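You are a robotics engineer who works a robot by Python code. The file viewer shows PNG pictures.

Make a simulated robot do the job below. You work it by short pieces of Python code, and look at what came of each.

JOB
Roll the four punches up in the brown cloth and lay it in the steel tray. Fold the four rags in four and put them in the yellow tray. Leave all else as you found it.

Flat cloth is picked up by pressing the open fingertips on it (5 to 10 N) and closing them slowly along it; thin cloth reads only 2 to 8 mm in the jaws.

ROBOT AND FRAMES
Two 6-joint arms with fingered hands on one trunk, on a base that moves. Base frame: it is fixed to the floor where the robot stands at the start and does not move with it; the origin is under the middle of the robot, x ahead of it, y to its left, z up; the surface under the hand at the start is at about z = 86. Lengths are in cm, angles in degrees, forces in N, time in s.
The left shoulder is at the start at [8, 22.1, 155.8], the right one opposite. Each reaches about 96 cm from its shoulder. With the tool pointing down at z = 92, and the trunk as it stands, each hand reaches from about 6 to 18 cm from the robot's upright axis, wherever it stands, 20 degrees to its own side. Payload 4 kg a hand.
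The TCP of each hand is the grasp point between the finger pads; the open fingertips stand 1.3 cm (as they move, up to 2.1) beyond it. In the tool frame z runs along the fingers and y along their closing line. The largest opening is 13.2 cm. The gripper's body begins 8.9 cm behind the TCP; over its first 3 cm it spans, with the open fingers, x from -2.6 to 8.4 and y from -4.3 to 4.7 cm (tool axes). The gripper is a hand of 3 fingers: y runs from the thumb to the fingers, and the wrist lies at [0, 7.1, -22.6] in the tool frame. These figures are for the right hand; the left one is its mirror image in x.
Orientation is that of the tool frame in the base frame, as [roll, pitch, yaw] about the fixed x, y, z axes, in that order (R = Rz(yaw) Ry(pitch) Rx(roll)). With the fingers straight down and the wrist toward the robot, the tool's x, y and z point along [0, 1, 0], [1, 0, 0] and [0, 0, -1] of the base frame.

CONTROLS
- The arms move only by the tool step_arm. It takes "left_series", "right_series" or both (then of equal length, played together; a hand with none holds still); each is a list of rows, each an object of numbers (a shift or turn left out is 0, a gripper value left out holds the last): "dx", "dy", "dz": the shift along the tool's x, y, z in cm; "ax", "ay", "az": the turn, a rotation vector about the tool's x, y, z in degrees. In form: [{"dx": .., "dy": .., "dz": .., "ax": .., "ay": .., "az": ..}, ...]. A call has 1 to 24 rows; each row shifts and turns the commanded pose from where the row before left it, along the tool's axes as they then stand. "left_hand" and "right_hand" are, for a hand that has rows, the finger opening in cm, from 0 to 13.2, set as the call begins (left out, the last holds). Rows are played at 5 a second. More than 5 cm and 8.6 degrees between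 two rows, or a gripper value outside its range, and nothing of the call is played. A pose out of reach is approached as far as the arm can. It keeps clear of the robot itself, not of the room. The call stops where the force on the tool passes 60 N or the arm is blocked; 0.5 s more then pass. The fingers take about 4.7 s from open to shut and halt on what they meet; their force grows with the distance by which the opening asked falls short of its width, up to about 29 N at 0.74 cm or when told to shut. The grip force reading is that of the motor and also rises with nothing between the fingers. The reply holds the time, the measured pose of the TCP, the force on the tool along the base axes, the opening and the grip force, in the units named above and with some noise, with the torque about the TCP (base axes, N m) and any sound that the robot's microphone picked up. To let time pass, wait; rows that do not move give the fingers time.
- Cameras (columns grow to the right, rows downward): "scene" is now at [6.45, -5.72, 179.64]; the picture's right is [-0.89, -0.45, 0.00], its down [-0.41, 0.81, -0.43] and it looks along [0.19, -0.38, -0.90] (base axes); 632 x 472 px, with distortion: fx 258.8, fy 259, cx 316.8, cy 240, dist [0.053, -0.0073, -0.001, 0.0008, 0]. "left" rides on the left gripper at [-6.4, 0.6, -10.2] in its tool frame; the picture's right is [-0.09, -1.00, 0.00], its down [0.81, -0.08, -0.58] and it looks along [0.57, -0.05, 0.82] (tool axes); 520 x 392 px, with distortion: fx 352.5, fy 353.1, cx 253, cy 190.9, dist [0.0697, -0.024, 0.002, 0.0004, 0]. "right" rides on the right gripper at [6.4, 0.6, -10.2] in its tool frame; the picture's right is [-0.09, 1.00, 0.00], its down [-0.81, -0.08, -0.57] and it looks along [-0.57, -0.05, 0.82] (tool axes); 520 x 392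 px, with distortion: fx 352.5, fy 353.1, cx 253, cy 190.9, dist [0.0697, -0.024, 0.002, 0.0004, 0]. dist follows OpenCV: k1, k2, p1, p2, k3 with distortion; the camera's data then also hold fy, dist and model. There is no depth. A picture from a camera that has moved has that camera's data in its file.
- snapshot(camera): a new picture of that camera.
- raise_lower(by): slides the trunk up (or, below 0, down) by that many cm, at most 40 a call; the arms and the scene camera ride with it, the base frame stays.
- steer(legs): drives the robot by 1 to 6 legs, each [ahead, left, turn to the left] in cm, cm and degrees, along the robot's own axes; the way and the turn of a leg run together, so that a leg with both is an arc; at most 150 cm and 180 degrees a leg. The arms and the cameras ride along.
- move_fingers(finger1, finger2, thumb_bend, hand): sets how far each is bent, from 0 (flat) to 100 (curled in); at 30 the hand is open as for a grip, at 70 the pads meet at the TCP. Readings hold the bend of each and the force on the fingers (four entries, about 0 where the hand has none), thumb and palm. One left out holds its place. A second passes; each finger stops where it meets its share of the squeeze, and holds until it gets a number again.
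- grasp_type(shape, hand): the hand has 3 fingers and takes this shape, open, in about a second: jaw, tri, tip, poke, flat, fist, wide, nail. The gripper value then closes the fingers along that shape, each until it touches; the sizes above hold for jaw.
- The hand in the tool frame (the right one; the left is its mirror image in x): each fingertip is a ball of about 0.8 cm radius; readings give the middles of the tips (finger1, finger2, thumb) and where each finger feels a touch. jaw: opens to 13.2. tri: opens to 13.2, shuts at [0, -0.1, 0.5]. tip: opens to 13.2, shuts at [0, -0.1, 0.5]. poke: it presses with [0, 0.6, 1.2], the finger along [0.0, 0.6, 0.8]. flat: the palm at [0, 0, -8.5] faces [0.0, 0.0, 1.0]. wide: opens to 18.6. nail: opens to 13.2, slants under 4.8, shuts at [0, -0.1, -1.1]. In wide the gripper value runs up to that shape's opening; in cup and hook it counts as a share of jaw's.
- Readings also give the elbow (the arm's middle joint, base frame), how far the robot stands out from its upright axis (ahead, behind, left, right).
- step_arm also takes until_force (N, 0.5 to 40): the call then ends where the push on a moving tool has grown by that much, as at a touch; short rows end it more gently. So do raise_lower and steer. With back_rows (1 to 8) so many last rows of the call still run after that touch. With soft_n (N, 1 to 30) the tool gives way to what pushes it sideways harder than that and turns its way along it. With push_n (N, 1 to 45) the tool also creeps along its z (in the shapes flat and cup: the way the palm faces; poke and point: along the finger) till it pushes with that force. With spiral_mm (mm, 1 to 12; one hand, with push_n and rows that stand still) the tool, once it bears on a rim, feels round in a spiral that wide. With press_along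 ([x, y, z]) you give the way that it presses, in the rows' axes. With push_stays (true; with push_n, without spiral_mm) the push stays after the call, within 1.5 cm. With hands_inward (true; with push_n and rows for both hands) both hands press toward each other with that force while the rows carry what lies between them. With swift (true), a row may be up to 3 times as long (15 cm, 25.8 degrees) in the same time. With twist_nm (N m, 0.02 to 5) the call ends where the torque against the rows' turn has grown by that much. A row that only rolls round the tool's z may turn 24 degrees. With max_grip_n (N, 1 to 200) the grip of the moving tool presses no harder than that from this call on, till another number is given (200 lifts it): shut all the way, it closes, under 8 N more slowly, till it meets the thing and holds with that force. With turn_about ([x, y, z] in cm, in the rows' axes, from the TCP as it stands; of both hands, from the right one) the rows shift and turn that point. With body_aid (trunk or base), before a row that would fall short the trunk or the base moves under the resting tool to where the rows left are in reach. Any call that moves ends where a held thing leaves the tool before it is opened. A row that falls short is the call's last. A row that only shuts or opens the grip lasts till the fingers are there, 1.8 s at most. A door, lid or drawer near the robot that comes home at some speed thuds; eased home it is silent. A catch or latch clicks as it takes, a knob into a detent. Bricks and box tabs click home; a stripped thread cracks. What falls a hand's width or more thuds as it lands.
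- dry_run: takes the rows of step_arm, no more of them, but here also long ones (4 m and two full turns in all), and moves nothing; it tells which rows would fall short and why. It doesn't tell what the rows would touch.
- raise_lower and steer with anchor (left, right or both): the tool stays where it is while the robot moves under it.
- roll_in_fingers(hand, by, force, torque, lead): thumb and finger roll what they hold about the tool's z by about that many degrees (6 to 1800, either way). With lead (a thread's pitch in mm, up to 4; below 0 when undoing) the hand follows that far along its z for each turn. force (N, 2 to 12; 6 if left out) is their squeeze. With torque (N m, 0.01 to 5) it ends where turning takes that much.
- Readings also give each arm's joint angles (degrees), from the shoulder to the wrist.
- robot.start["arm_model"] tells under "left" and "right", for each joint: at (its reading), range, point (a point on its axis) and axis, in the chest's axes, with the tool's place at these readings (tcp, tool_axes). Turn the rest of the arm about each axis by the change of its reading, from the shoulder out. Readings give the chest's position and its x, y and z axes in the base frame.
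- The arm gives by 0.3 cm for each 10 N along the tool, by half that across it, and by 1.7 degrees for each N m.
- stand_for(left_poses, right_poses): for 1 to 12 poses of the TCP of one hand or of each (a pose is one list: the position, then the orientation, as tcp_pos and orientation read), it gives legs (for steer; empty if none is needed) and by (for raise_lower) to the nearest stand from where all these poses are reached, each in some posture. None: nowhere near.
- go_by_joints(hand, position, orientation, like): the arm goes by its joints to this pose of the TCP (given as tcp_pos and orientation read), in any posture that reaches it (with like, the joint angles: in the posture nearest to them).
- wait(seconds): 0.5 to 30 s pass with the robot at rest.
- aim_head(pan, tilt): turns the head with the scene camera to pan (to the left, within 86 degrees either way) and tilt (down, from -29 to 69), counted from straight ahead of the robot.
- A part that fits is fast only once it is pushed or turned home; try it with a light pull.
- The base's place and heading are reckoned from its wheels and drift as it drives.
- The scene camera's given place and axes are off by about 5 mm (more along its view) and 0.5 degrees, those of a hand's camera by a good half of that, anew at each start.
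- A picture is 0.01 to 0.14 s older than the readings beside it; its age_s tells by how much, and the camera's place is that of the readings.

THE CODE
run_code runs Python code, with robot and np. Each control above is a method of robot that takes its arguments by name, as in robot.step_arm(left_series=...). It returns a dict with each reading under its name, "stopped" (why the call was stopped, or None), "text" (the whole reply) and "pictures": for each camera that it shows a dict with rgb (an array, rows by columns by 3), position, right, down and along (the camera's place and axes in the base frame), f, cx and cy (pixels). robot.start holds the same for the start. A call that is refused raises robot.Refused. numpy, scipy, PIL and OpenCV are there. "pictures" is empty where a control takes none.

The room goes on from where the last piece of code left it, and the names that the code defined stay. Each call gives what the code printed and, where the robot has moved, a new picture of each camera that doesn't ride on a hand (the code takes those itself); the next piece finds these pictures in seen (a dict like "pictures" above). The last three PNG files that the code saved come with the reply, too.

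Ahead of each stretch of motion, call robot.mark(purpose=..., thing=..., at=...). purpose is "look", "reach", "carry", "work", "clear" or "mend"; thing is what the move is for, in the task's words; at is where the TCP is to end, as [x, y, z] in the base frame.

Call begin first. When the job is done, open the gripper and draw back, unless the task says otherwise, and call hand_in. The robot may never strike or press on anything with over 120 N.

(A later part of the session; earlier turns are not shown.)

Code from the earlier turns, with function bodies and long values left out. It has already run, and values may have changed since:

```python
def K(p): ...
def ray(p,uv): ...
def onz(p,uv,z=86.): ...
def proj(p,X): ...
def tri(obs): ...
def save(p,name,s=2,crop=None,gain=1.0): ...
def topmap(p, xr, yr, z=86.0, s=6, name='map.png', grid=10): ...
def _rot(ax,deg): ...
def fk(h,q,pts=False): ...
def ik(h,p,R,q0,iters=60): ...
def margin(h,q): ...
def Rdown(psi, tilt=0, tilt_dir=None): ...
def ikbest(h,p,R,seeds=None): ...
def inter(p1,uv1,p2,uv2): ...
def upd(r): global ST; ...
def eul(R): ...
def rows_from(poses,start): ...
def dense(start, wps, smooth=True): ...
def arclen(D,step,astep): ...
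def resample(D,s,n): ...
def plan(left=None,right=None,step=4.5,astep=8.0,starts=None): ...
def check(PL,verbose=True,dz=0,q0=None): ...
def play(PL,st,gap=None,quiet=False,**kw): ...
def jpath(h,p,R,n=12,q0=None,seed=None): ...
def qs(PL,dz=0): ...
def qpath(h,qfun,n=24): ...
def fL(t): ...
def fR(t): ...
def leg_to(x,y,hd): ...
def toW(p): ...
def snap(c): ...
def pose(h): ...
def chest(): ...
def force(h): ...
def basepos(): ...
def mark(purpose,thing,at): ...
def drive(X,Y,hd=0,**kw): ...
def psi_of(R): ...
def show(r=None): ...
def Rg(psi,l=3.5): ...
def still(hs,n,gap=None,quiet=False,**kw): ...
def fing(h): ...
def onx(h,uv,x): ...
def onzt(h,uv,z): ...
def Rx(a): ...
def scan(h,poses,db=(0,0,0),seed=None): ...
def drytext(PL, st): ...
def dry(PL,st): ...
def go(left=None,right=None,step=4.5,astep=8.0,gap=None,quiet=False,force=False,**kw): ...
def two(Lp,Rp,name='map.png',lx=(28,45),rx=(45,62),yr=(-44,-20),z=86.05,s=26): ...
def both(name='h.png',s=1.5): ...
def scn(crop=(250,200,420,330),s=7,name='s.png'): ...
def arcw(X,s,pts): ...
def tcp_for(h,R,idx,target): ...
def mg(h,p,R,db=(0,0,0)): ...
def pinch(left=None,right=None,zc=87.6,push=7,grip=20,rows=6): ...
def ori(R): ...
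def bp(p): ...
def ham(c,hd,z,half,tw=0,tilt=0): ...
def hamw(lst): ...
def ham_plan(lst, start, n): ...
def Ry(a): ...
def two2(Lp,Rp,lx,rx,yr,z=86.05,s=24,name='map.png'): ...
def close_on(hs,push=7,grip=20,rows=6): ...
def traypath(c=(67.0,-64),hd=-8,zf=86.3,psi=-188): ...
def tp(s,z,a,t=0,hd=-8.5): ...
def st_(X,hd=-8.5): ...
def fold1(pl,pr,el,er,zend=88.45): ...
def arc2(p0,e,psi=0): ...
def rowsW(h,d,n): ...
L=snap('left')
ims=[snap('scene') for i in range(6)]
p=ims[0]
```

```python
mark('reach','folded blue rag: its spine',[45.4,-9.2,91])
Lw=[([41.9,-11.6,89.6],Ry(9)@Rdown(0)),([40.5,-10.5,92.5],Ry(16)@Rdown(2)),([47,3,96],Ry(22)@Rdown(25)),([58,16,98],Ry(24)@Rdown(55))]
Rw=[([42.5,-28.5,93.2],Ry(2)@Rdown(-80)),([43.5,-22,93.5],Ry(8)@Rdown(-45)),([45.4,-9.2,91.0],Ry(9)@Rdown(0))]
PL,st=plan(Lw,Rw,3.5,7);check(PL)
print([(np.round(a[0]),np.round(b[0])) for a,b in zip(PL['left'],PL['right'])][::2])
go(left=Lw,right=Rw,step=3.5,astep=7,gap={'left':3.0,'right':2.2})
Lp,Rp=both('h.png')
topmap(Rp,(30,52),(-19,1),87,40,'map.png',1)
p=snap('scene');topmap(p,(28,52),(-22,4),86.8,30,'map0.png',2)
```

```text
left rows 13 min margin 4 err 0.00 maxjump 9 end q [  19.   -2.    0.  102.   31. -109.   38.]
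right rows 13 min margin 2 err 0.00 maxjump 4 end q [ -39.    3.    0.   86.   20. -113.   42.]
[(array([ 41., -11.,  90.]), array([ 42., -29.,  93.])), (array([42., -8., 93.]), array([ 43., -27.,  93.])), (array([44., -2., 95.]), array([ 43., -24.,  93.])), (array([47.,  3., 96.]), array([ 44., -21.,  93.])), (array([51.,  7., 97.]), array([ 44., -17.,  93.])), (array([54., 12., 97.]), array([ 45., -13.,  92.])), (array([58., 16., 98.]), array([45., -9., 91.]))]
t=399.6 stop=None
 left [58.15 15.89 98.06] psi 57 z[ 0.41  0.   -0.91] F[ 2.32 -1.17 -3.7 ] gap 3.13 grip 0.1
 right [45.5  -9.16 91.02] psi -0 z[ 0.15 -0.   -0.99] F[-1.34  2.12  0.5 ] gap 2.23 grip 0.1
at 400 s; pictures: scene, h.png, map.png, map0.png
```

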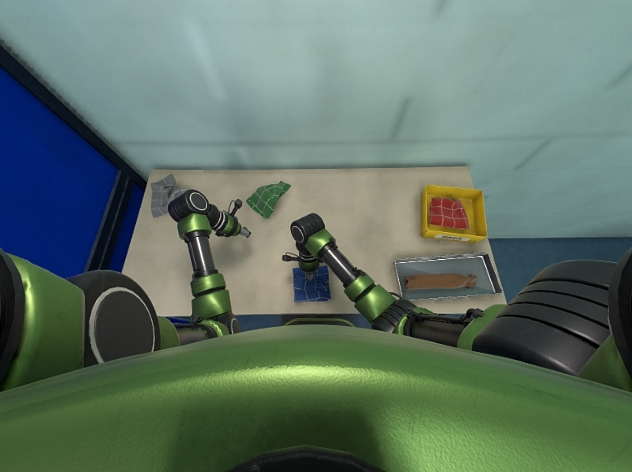

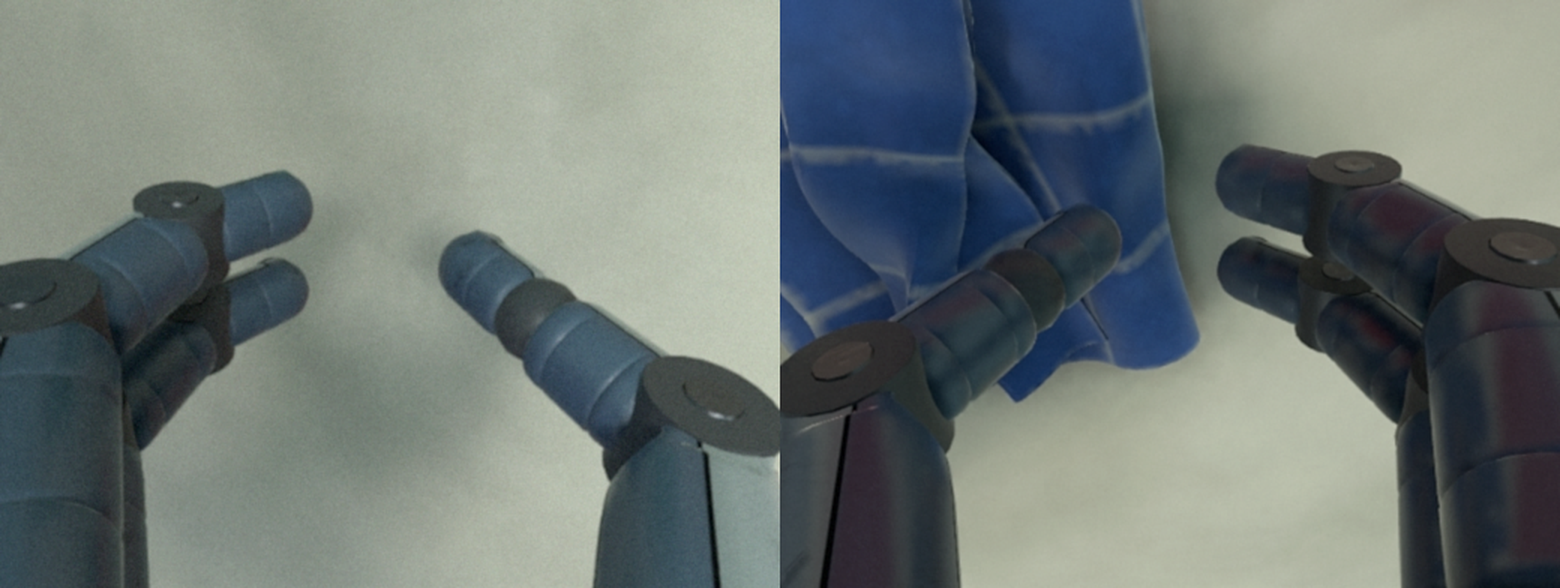

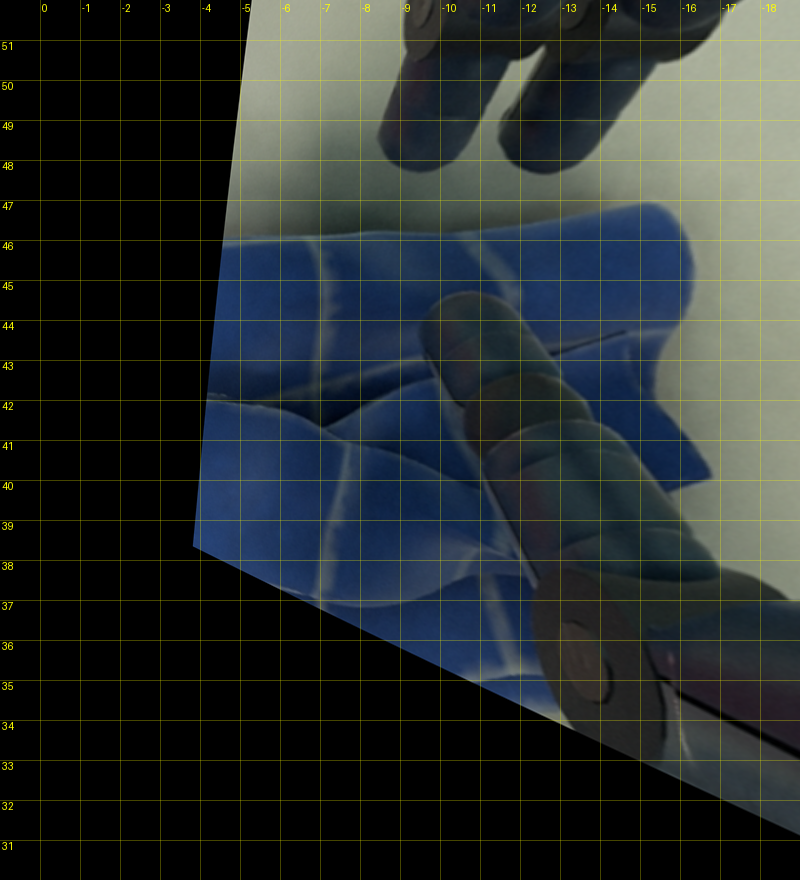

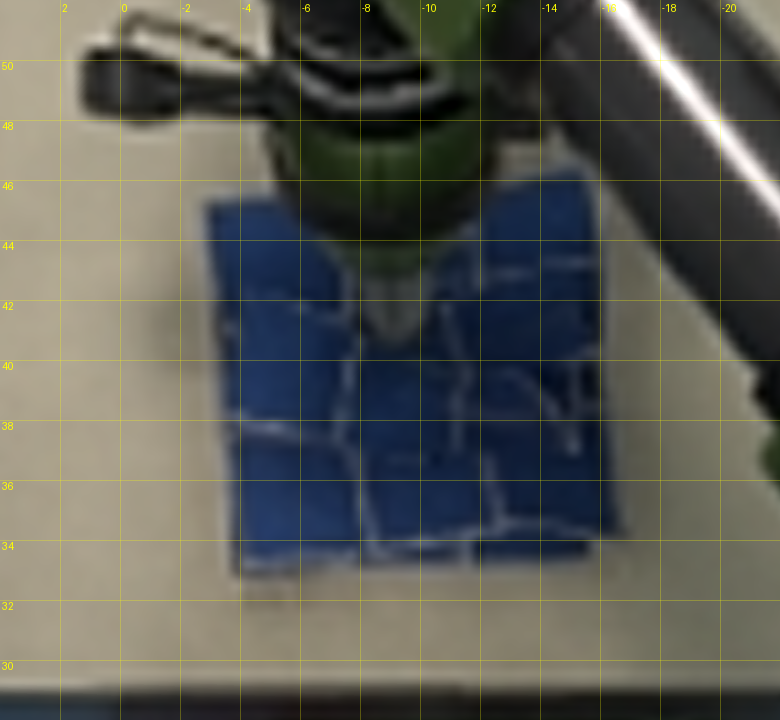

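```python
Rs=Ry(2)@Rdown(-5)
mark('reach','folded blue rag: pinch its spine',[45.4,-9.3,87.7])
go(right=[([45.4,-9.3,88.6],Rs)],step=1.2,astep=4,quiet=True)
go(right=[([45.4,-9.3,87.0],Rs)],step=0.25,until_force=3)
R0=snap('right')
close_on(['right'],push=7,grip=22,rows=6)
R1=snap('right');save(np.hstack([R0['rgb'],R1['rgb']]),'h.png',1.5,gain=1.4)
```

```text
t=402.6 stop=stopped in row 6 (right hand): the force on the tool changed by as much as was asked; the commanded pose now lies on the row's line, as far along as the tool got
 left [58.2  15.92 98.05] psi 57 z[ 0.41 -0.   -0.91] F[ 2.43 -1.8  -4.2 ] gap 3.13 grip 0.0
 right [45.41 -9.33 87.82] psi -5 z[ 0.04 -0.   -1.  ] F[-0.08  0.27  0.8 ] gap 2.26 grip 0.1
pressed {'right': (array([45.43, -9.31, 87.73]), array([-1.22, -0.35,  5.4 ]), [0.1, 0.0, 0.0, 0.0, 0.1, 0.1])}
t=406.6 stop=None
 left [58.16 15.91 98.08] psi 57 z[ 0.41  0.   -0.91] F[ 2.68 -2.17 -4.1 ] gap 3.13 grip 0.0
 right [45.47 -9.23 87.66] psi -5 z[ 0.04 -0.   -1.  ] F[1.57 0.16 5.9 ] gap 0.12 grip 22.0
at 407 s; pictures: scene, h.png
```

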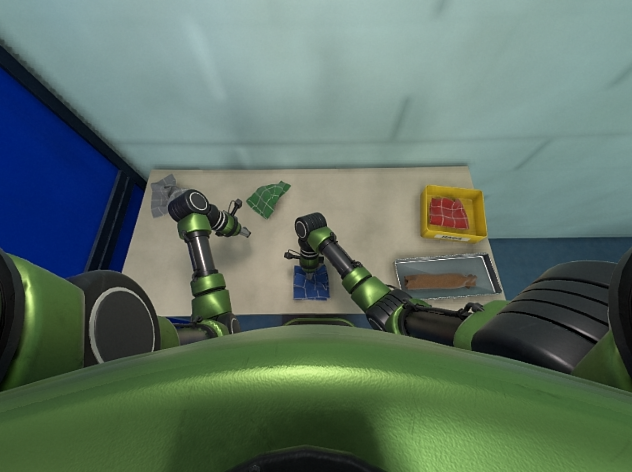

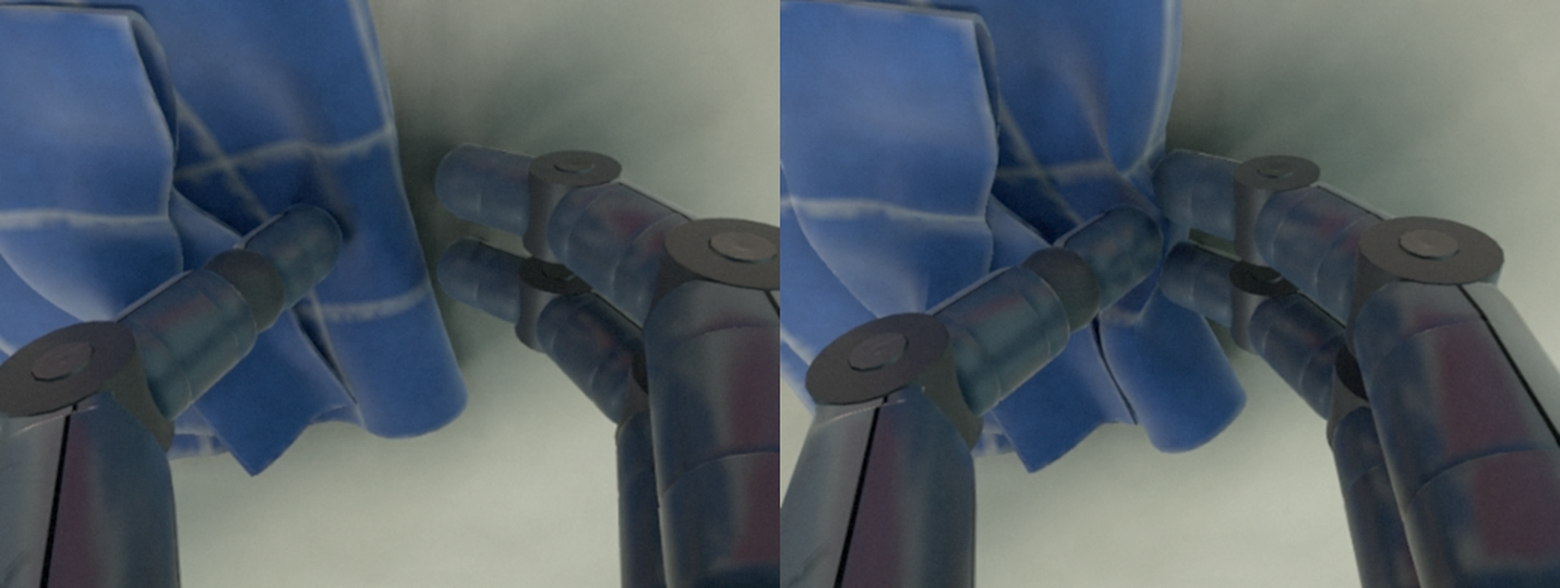

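```python
mark('carry','folded blue rag to the yellow tray',[47,-17,102])
W_=[([45.2,-9.4,90.5],Ry(9)@Rdown(-6)),([44,-11,95.5],Ry(17)@Rdown(-18)),([47,-17,102],Ry(24)@Rdown(-48))]
PL,st=plan(None,W_,2.0,4);check(PL)
go(right=W_,step=2.0,astep=4)
Rp=snap('right'); save(Rp,'h.png',2,gain=1.3)
scn((280,215,380,315),8)
```

```text
right rows 14 min margin 5 err 0.00 maxjump 6 end q [-25. -16.   0. 122.  28. -97.  73.]
t=410.1 stop=None
 left [58.15 15.87 98.09] psi 57 z[ 0.41  0.   -0.91] F[ 2.92 -1.96 -3.8 ] gap 3.13 grip 0.1
 right [ 46.94 -17.08 101.64] psi -50 z[ 0.4   0.   -0.92] F[ 0.16 -1.57 -1.5 ] gap 0.00 grip 22.5
at 411 s; pictures: scene, h.png, s.png
```

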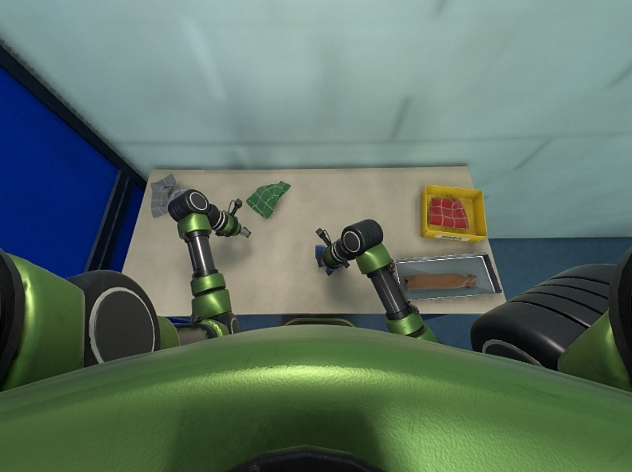

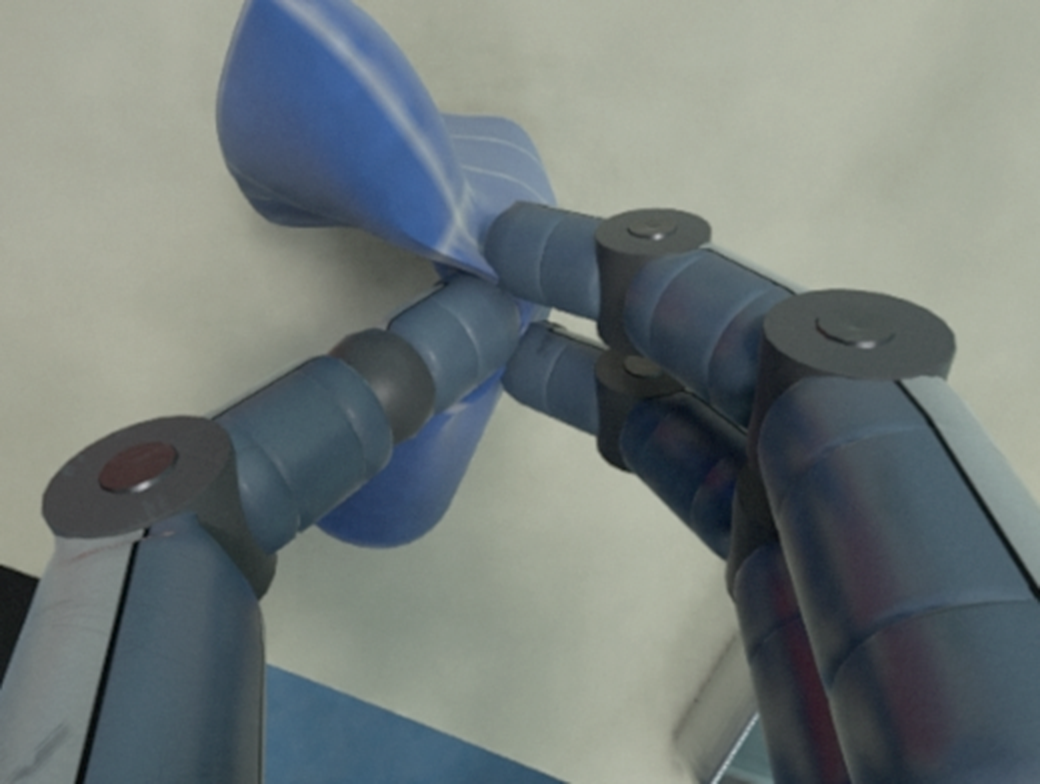

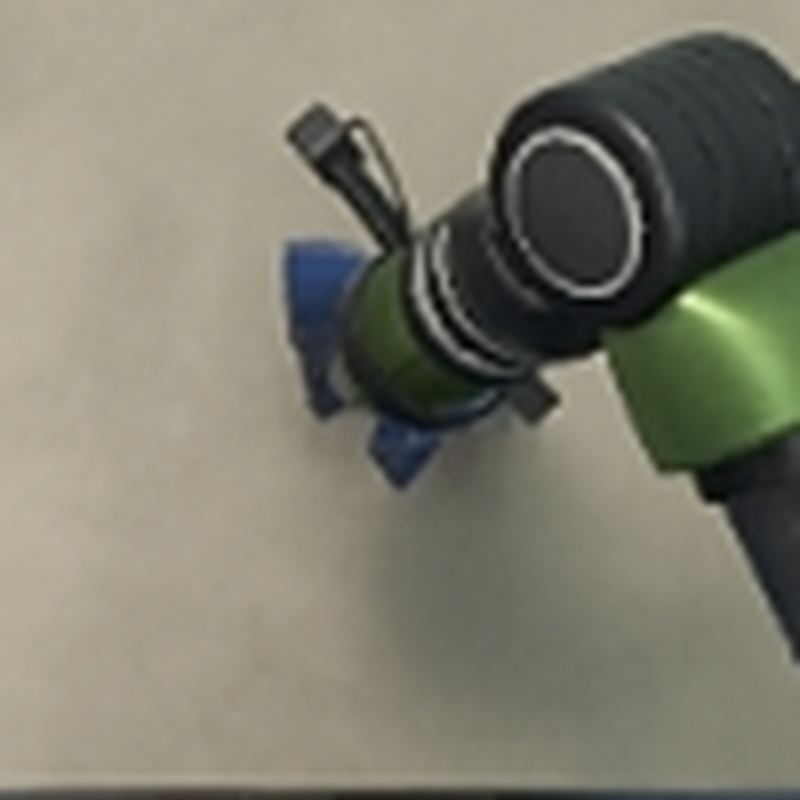

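```python
W_=[([52,-31,105.5],Ry(20)@Rdown(-90)),([56,-45,107],Ry(12)@Rdown(-135))]
PL,st=plan(None,W_,3.5,7);check(PL)
go(right=W_,step=3.5,astep=7)
Rp=snap('right'); save(Rp,'h.png',2,gain=1.3)
ims=[snap('scene') for i in range(5)];p=ims[0];p['rgb']=np.mean([i['rgb'] for i in ims],0).astype(np.uint8)
c=proj(p,[56,-45,100])[0];save(p,'s.png',14,crop=(int(c[0])-35,int(c[1])-30,int(c[0])+35,int(c[1])+30),gain=1.5)
```

```text
right rows 13 min margin 19 err 0.00 maxjump 6 end q [ 29.  -6.   0. 119.  44. -89. 111.]
t=415.2 stop=None
 left [58.15 15.83 98.1 ] psi 57 z[ 0.41  0.   -0.91] F[ 2.89 -2.63 -3.8 ] gap 3.13 grip 0.1
 right [ 55.91 -45.09 106.95] psi -135 z[ 0.21  0.   -0.98] F[ 1.22 -2.96 -1.5 ] gap 0.00 grip 21.8
at 416 s; pictures: scene, h.png, s.png
```

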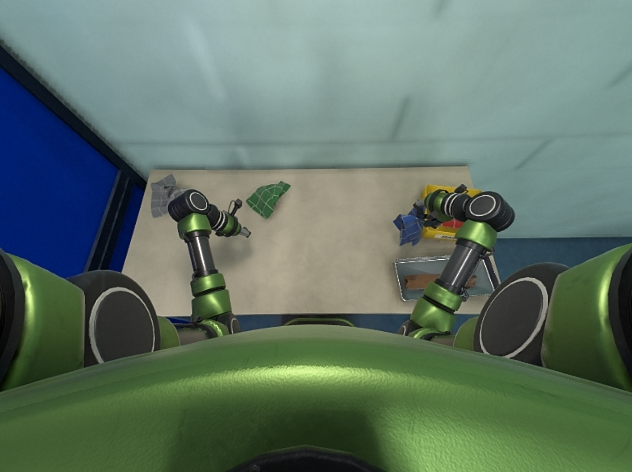

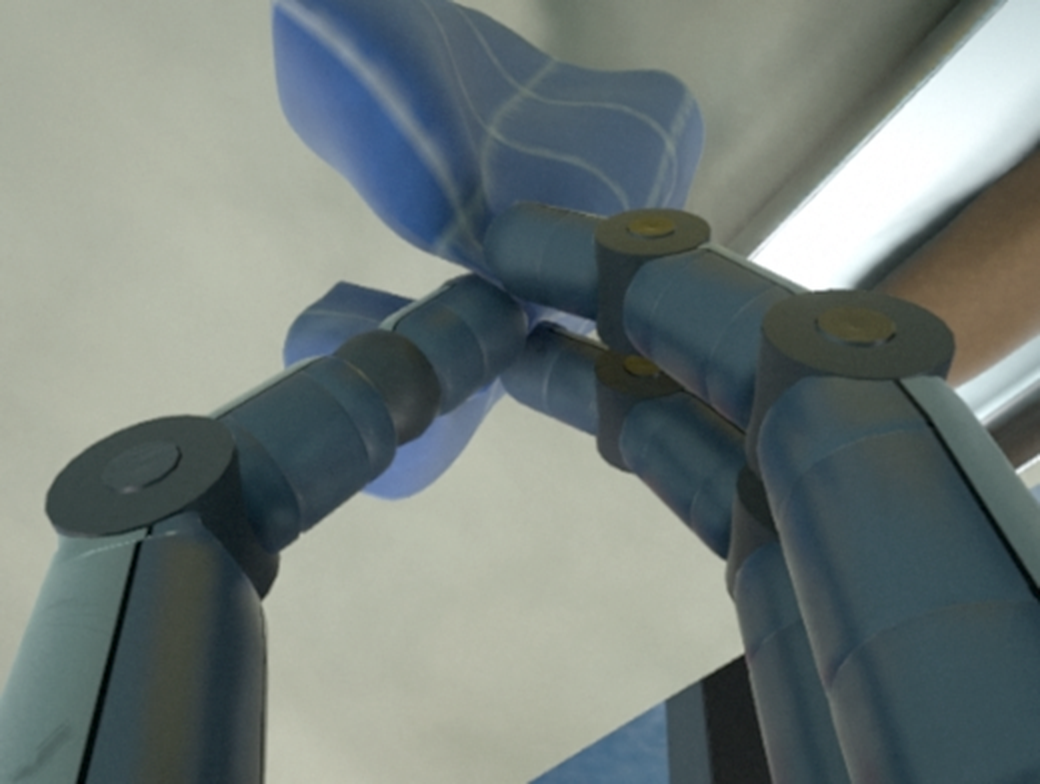

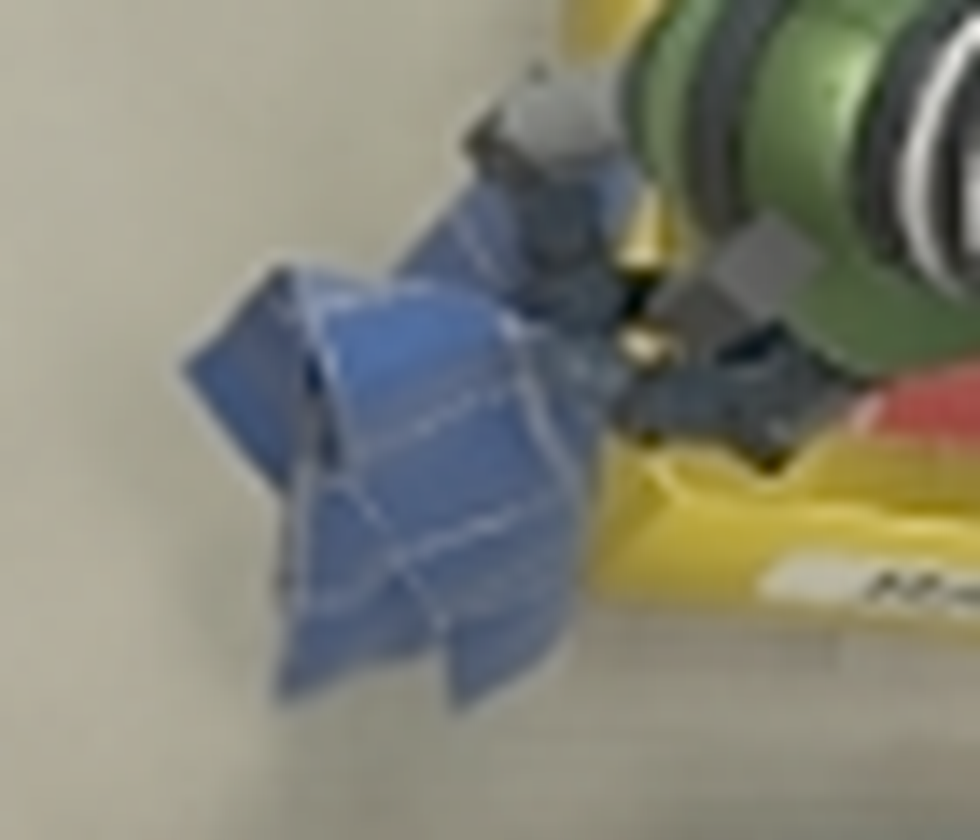

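```python
TPs=[tp(3.5,107.5,18),tp(4,101,20),tp(1,97,12),tp(-2.5,93,-3),tp(-4.5,89.6,-14)]
for s in scan('right',TPs): print(s)
mark('carry','folded blue rag over the yellow tray',TPs[0][0])
W_=[([63,-56,107.8],Ry(15)@Rdown(-165)),TPs[0]]
go(right=W_,step=3.0,astep=7)
Rp=snap('right'); save(Rp,'h.png',2,gain=1.3)
ims=[snap('scene') for i in range(5)];p=ims[0];p['rgb']=np.mean([i['rgb'] for i in ims],0).astype(np.uint8)
save(p,'s.png',12,crop=(415,165,500,245),gain=1.3)
```

```text
[36, 15, 91, 28, -55, 147] m25 e0.0 elb[ 29. -42. 121.]
[36, 14, 81, 35, -44, 138] m34 e0.0 elb[ 28. -41. 120.]
[36, 14, 78, 30, -47, 141] m31 e0.0 elb[ 28. -41. 120.]
[35, 18, 69, 19, -55, 147] m25 e0.0 elb[ 30. -42. 121.]
[34, 23, 57, 13, -57, 150] m22 e0.0 elb[ 33. -44. 123.]
t=418.2 stop=None
 left [58.16 15.78 98.11] psi 57 z[ 0.41  0.   -0.91] F[ 2.34 -1.76 -3.6 ] gap 3.13 grip 0.1
 right [ 69.56 -63.86 107.46] psi 171 z[ 0.3  -0.04 -0.95] F[ 1.45 -3.78 -2.  ] gap 0.00 grip 22.3
at 419 s; pictures: scene, h.png, s.png
```

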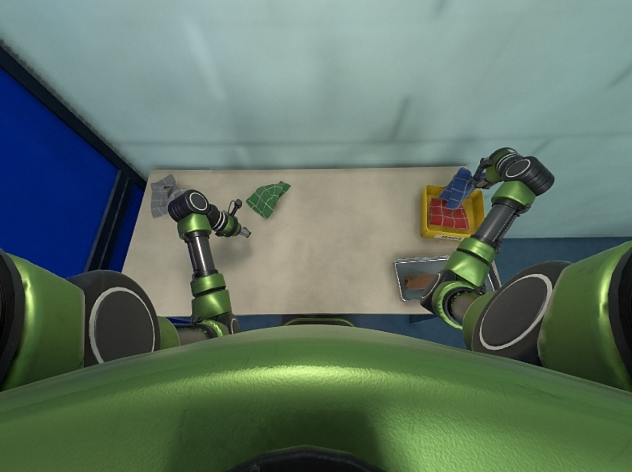

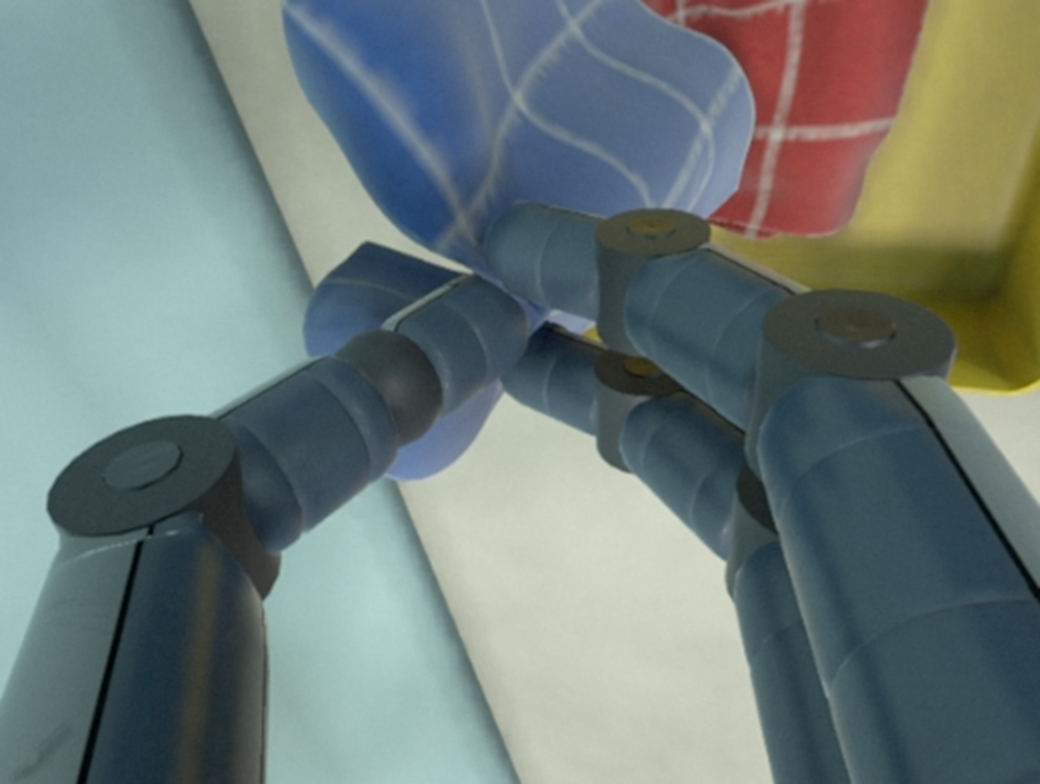

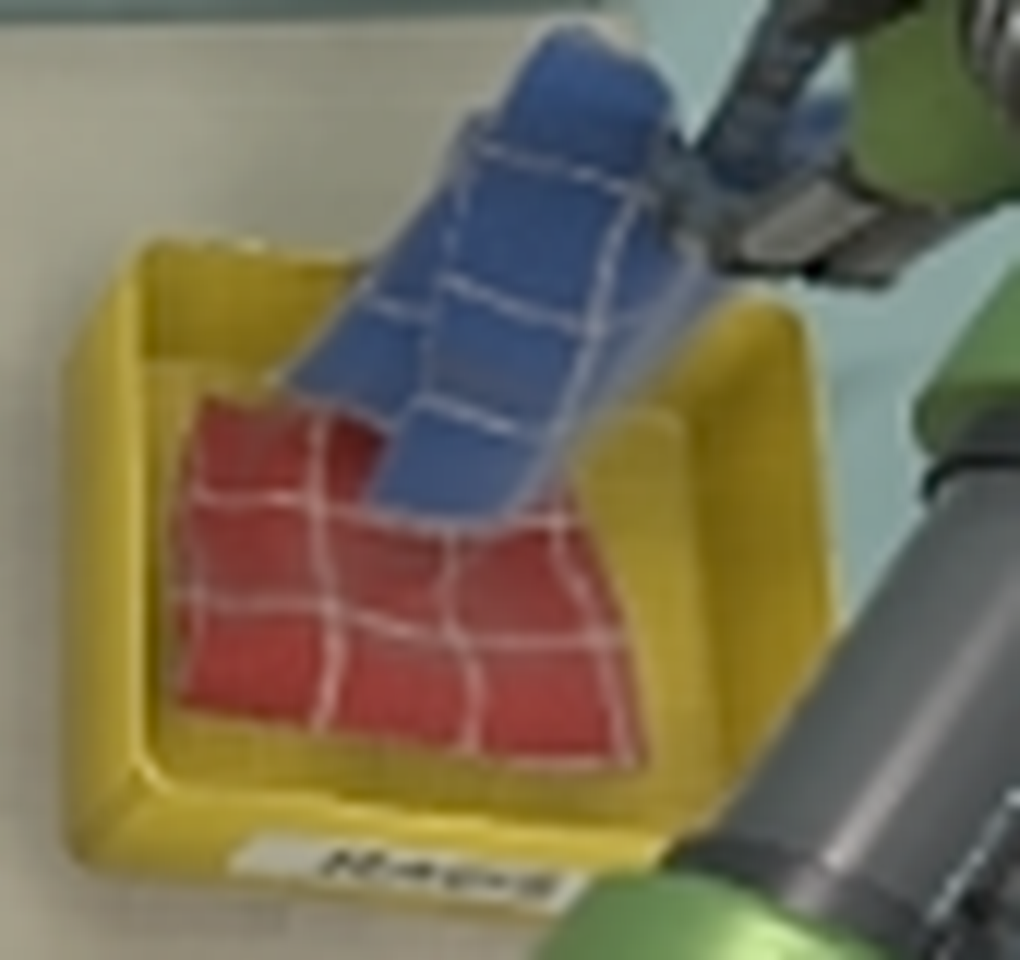

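```python
def sc(u,v): return (415+u/12,165+v/12)
for nm,a,b in [('bottomcorner',sc(370,505),(738/2,190/2)),('keel',sc(500,530),(745/2,75/2)),('flare',sc(280,385),(370/2,243/2)),('spineL',sc(570,30),(405/2,478/2))]:
    X,e=tri([(p,a),(Rp,b)]);print(nm,st_(X),np.round(e,2))
for nm,a in [('bottomcorner',sc(370,505)),('keel',sc(480,535)),('flare',sc(280,385))]:
    print(nm,[st_(onz(p,a,z)) for z in (94,96,98)])
print('red',[st_(onz(p,sc(*a),87.3)) for a in [(205,400),(180,705),(640,768),(560,440)]])
```

```text
bottomcorner [ 0.5  2.8 92.4] [0.22 0.22]
keel [ 0.5 -1.  92.3] [0.05 0.05]
flare [10.5  4.3 91.5] [4.31 4.31]
spineL [  6.9   4.1 107. ] [0.37 0.37]
bottomcorner [array([-0.3,  3.7, 94. ]), array([-1.5,  4.6, 96. ]), array([-2.8,  5.5, 98. ])]
keel [array([-0.9,  0.4, 94. ]), array([-2.1,  1.5, 96. ]), array([-3.4,  2.5, 98. ])]
flare [array([ 3.6,  6.2, 94. ]), array([ 2.3,  7.1, 96. ]), array([ 0.9,  8. , 98. ])]
red [array([ 7.3,  5.8, 87.3]), array([-4.3,  6.7, 87.3]), array([-4.6, -7.5, 87.3]), array([ 7.3, -5.7, 87.3])]
at 419 s; pictures: none, as the robot has not moved
```

```python
mark('mend','blue rag: back to the bench to square it',[45,-5,103.5])
Rm=lambda a,l=0,ps=-90: Ry(l)@Rx(a)@Rdown(ps)
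Rw=[([62,-50,108.5],Ry(14)@Rdown(-150)),([51,-24,106.5],Rm(10,12,-100)),([45,-5,103.5],Rm(22,6))]
Lw=[([50,14,96],Ry(6)@Rx(-35)@Rdown(90))]
PL,st=plan(Lw,Rw,4,7);check(PL);print(drytext(PL,st));print(np.round(qs(PL)['right'])[::3]);print(np.round(qs(PL)['left'])[::5])
for s in scan('right',[Rw[-1],([45,-10,99],Rm(25,3)),([45,-13,94],Rm(28)),([45,-14,89],Rm(30))]): print(s)
```

```text
left rows 18 min margin 0 err 3.95 maxjump 2 end q [  37.    1.    0.   82.   68. -115.   66.]
right rows 18 min margin 22 err 0.00 maxjump 6 end q [-29. -14.   0. 115.  54. -69. 110.]
left hand would fall short: row 7, 9, 11, 13, 15, 17 (row 7: joint 5 at its end (1 is at the shoulder); short by 0.4 cm and 3.0 degrees; the last pose is in reach with the trunk moved by -50.0 cm; with body_aid the robot looks for a place from which the rows are in reach)
[[ 35.  13.   0.  95.  32. -60. 142.   0.]
 [ 33.   6.   0. 106.  39. -73. 128.   0.]
 [ 27.  -2.   0. 116.  44. -83. 117.   0.]
 [ 17. -10.   0. 122.  49. -89. 108.   0.]
 [  1. -15.   0. 125.  50. -90. 103.   0.]
 [-17. -16.   0. 121.  52. -77. 108.   0.]]
[[  19.   -2.    0.  102.   33. -111.   39.    0.]
 [  24.   -1.    0.   97.   44. -115.   47.    0.]
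 [  29.    0.    0.   91.   55. -115.   55.    2.]
 [  35.    1.    0.   85.   64. -115.   63.    4.]]
[-29, -14, 115, 54, -69, 110] m32 e0.0 elb[ 13. -37. 119.]
[-17, -16, 109, 63, -75, 97] m38 e0.0 elb[ 11. -36. 119.]
[-9, -15, 98, 69, -79, 87] m36 e0.0 elb[ 12. -35. 119.]
[-6, -12, 86, 72, -80, 76] m35 e0.0 elb[ 13. -34. 118.]
at 419 s; pictures: scene
```

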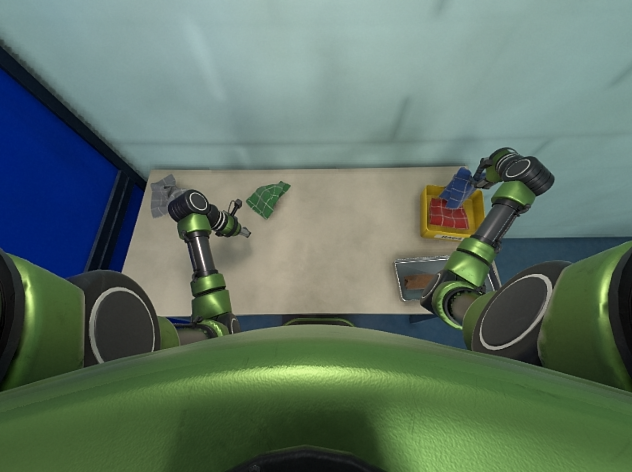

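```python
for P in ([48,6,93],[48,0,93],[46,-6,88.3],[50,-6,88.3]):
    print(P,[(a,l,round(mg('left',P,Ry(l)@Rx(a)@Rdown(90)))) for a in (-20,-35) for l in (0,10,20)])
for P in ([45,-12,103.5],[45,-17,97],[45,-21,89]):
    print(P,[(a,l,round(mg('right',P,Ry(l)@Rx(a)@Rdown(-90)))) for a in (20,30) for l in (0,10)])
```

```text
[48, 6, 93] [(-20, 0, 11), (-20, 10, 15), (-20, 20, 18), (-35, 0, 4), (-35, 10, 5), (-35, 20, 5)]
[48, 0, 93] [(-20, 0, 21), (-20, 10, 25), (-20, 20, 30), (-35, 0, 13), (-35, 10, 15), (-35, 20, 16)]
[46, -6, 88.3] [(-20, 0, 35), (-20, 10, 41), (-20, 20, 45), (-35, 0, 26), (-35, 10, 28), (-35, 20, 30)]
[50, -6, 88.3] [(-20, 0, 34), (-20, 10, 40), (-20, 20, 45), (-35, 0, 26), (-35, 10, 28), (-35, 20, 30)]
[45, -12, 103.5] [(20, 0, 30), (20, 10, 26), (30, 0, 31), (30, 10, 31)]
[45, -17, 97] [(20, 0, 29), (20, 10, 36), (30, 0, 25), (30, 10, 29)]
[45, -21, 89] [(20, 0, 28), (20, 10, 34), (30, 0, 22), (30, 10, 25)]
at 419 s; pictures: none, as the robot has not moved
```

```python
Rw=[([62,-50,108.5],Ry(14)@Rdown(-150)),([52,-28,106.5],Rm(10,12,-102)),([45,-11,103.3],Rm(22,4))]
Lw=[([54,11,95.5],Ry(14)@Rx(-12)@Rdown(76)),([49,5,93],Ry(5)@Rx(-30)@Rdown(90))]
mark('mend','blue rag: back to the bench to square it',Rw[-1][0])
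go(left=Lw,right=Rw,step=4,astep=7,gap={'left':1.0})
Lp,Rp=both('h.png')
save(Lp,'a.png',2,gain=1.3)
scn((270,215,370,315),8)
```

```text
t=424.3 stop=None
 left [48.96  5.12 93.05] psi 87 z[ 0.07 -0.5  -0.86] F[ 3.7  -3.43 -3.6 ] gap 0.99 grip 0.1
 right [ 44.93 -10.9  103.17] psi -89 z[ 0.07  0.37 -0.92] F[ 1.48 -2.08 -1.1 ] gap 0.00 grip 22.3
at 426 s; pictures: scene, h.png, a.png, s.png
```

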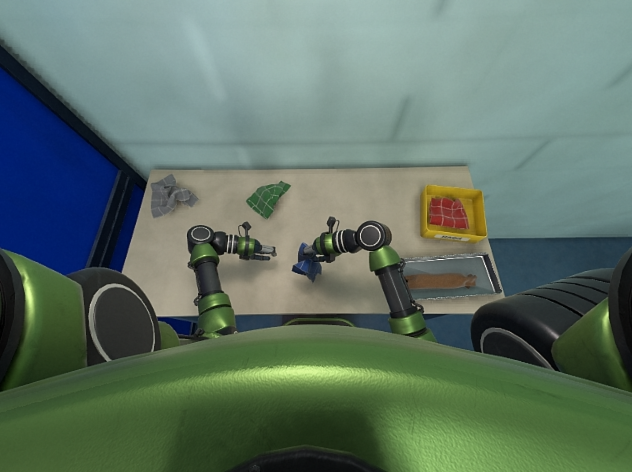

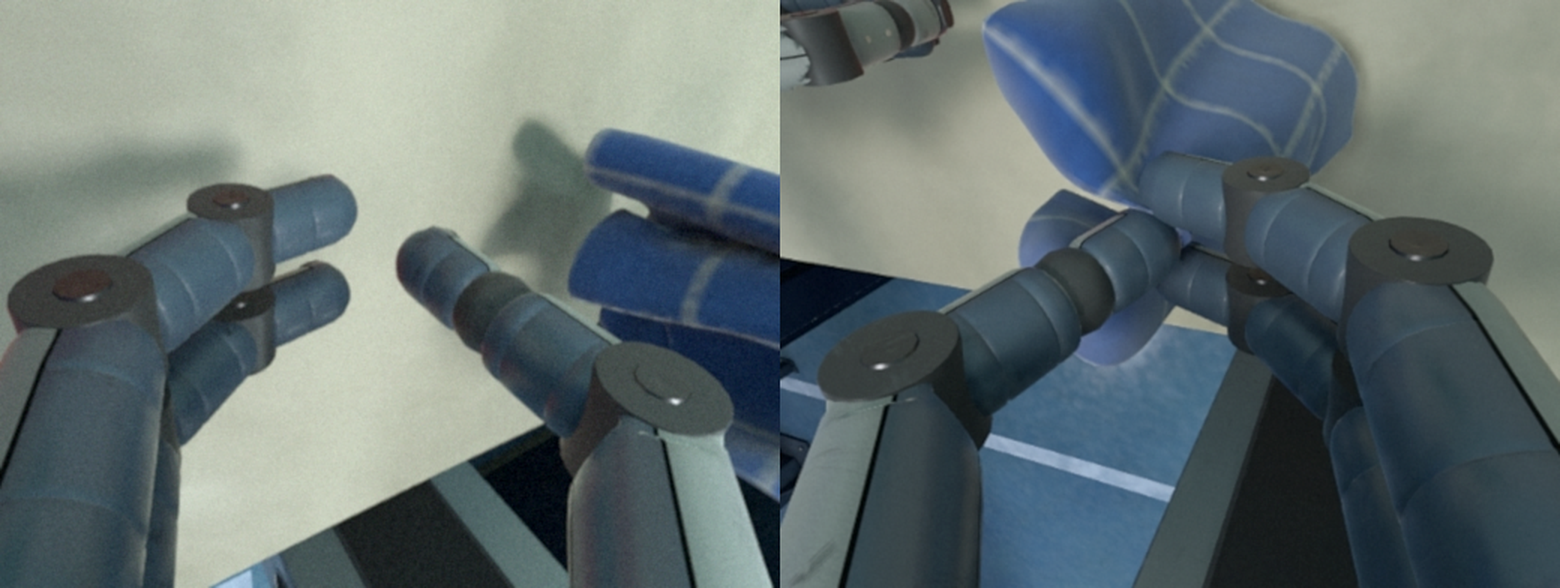

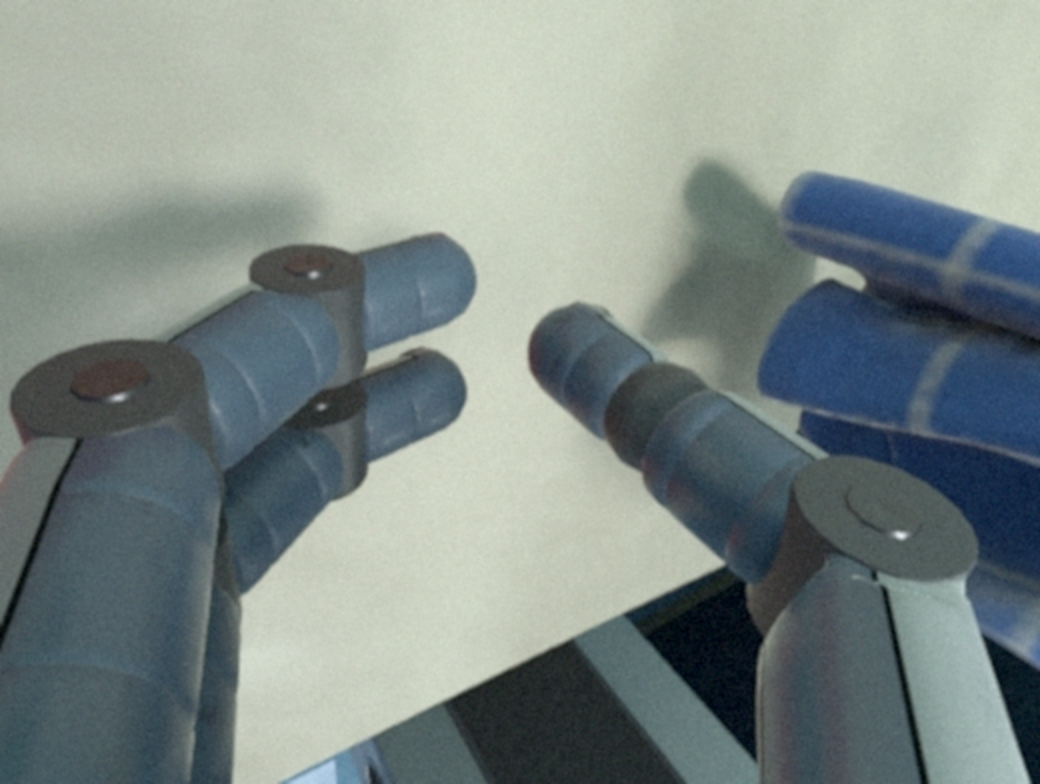

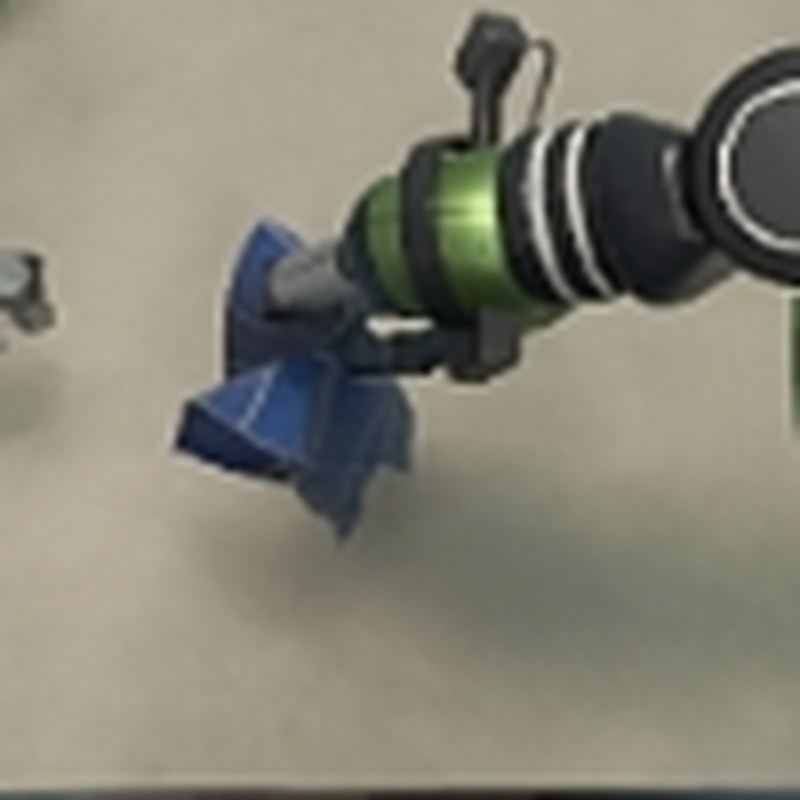

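```python
go(right=[([45,-11.5,100.8],Rm(24,3)),([45,-15,99.2],Rm(26,2)),([45,-18,96],Rm(28,0)),([45,-20,93.3],Rm(30,0))],step=1.5,astep=4)
Lp,Rp=both('h.png')
save(Lp,'a.png',2,gain=1.3)
scn((275,215,375,315),8)
```

```text
t=428.2 stop=None
 left [48.98  5.11 93.05] psi 87 z[ 0.07 -0.5  -0.86] F[ 3.3  -3.54 -3.3 ] gap 0.99 grip 0.0
 right [ 44.97 -20.    93.37] psi -90 z[-0.01  0.49 -0.87] F[ 1.27 -1.62 -0.8 ] gap 0.00 grip 22.1
at 428 s; pictures: scene, h.png, a.png, s.png
```

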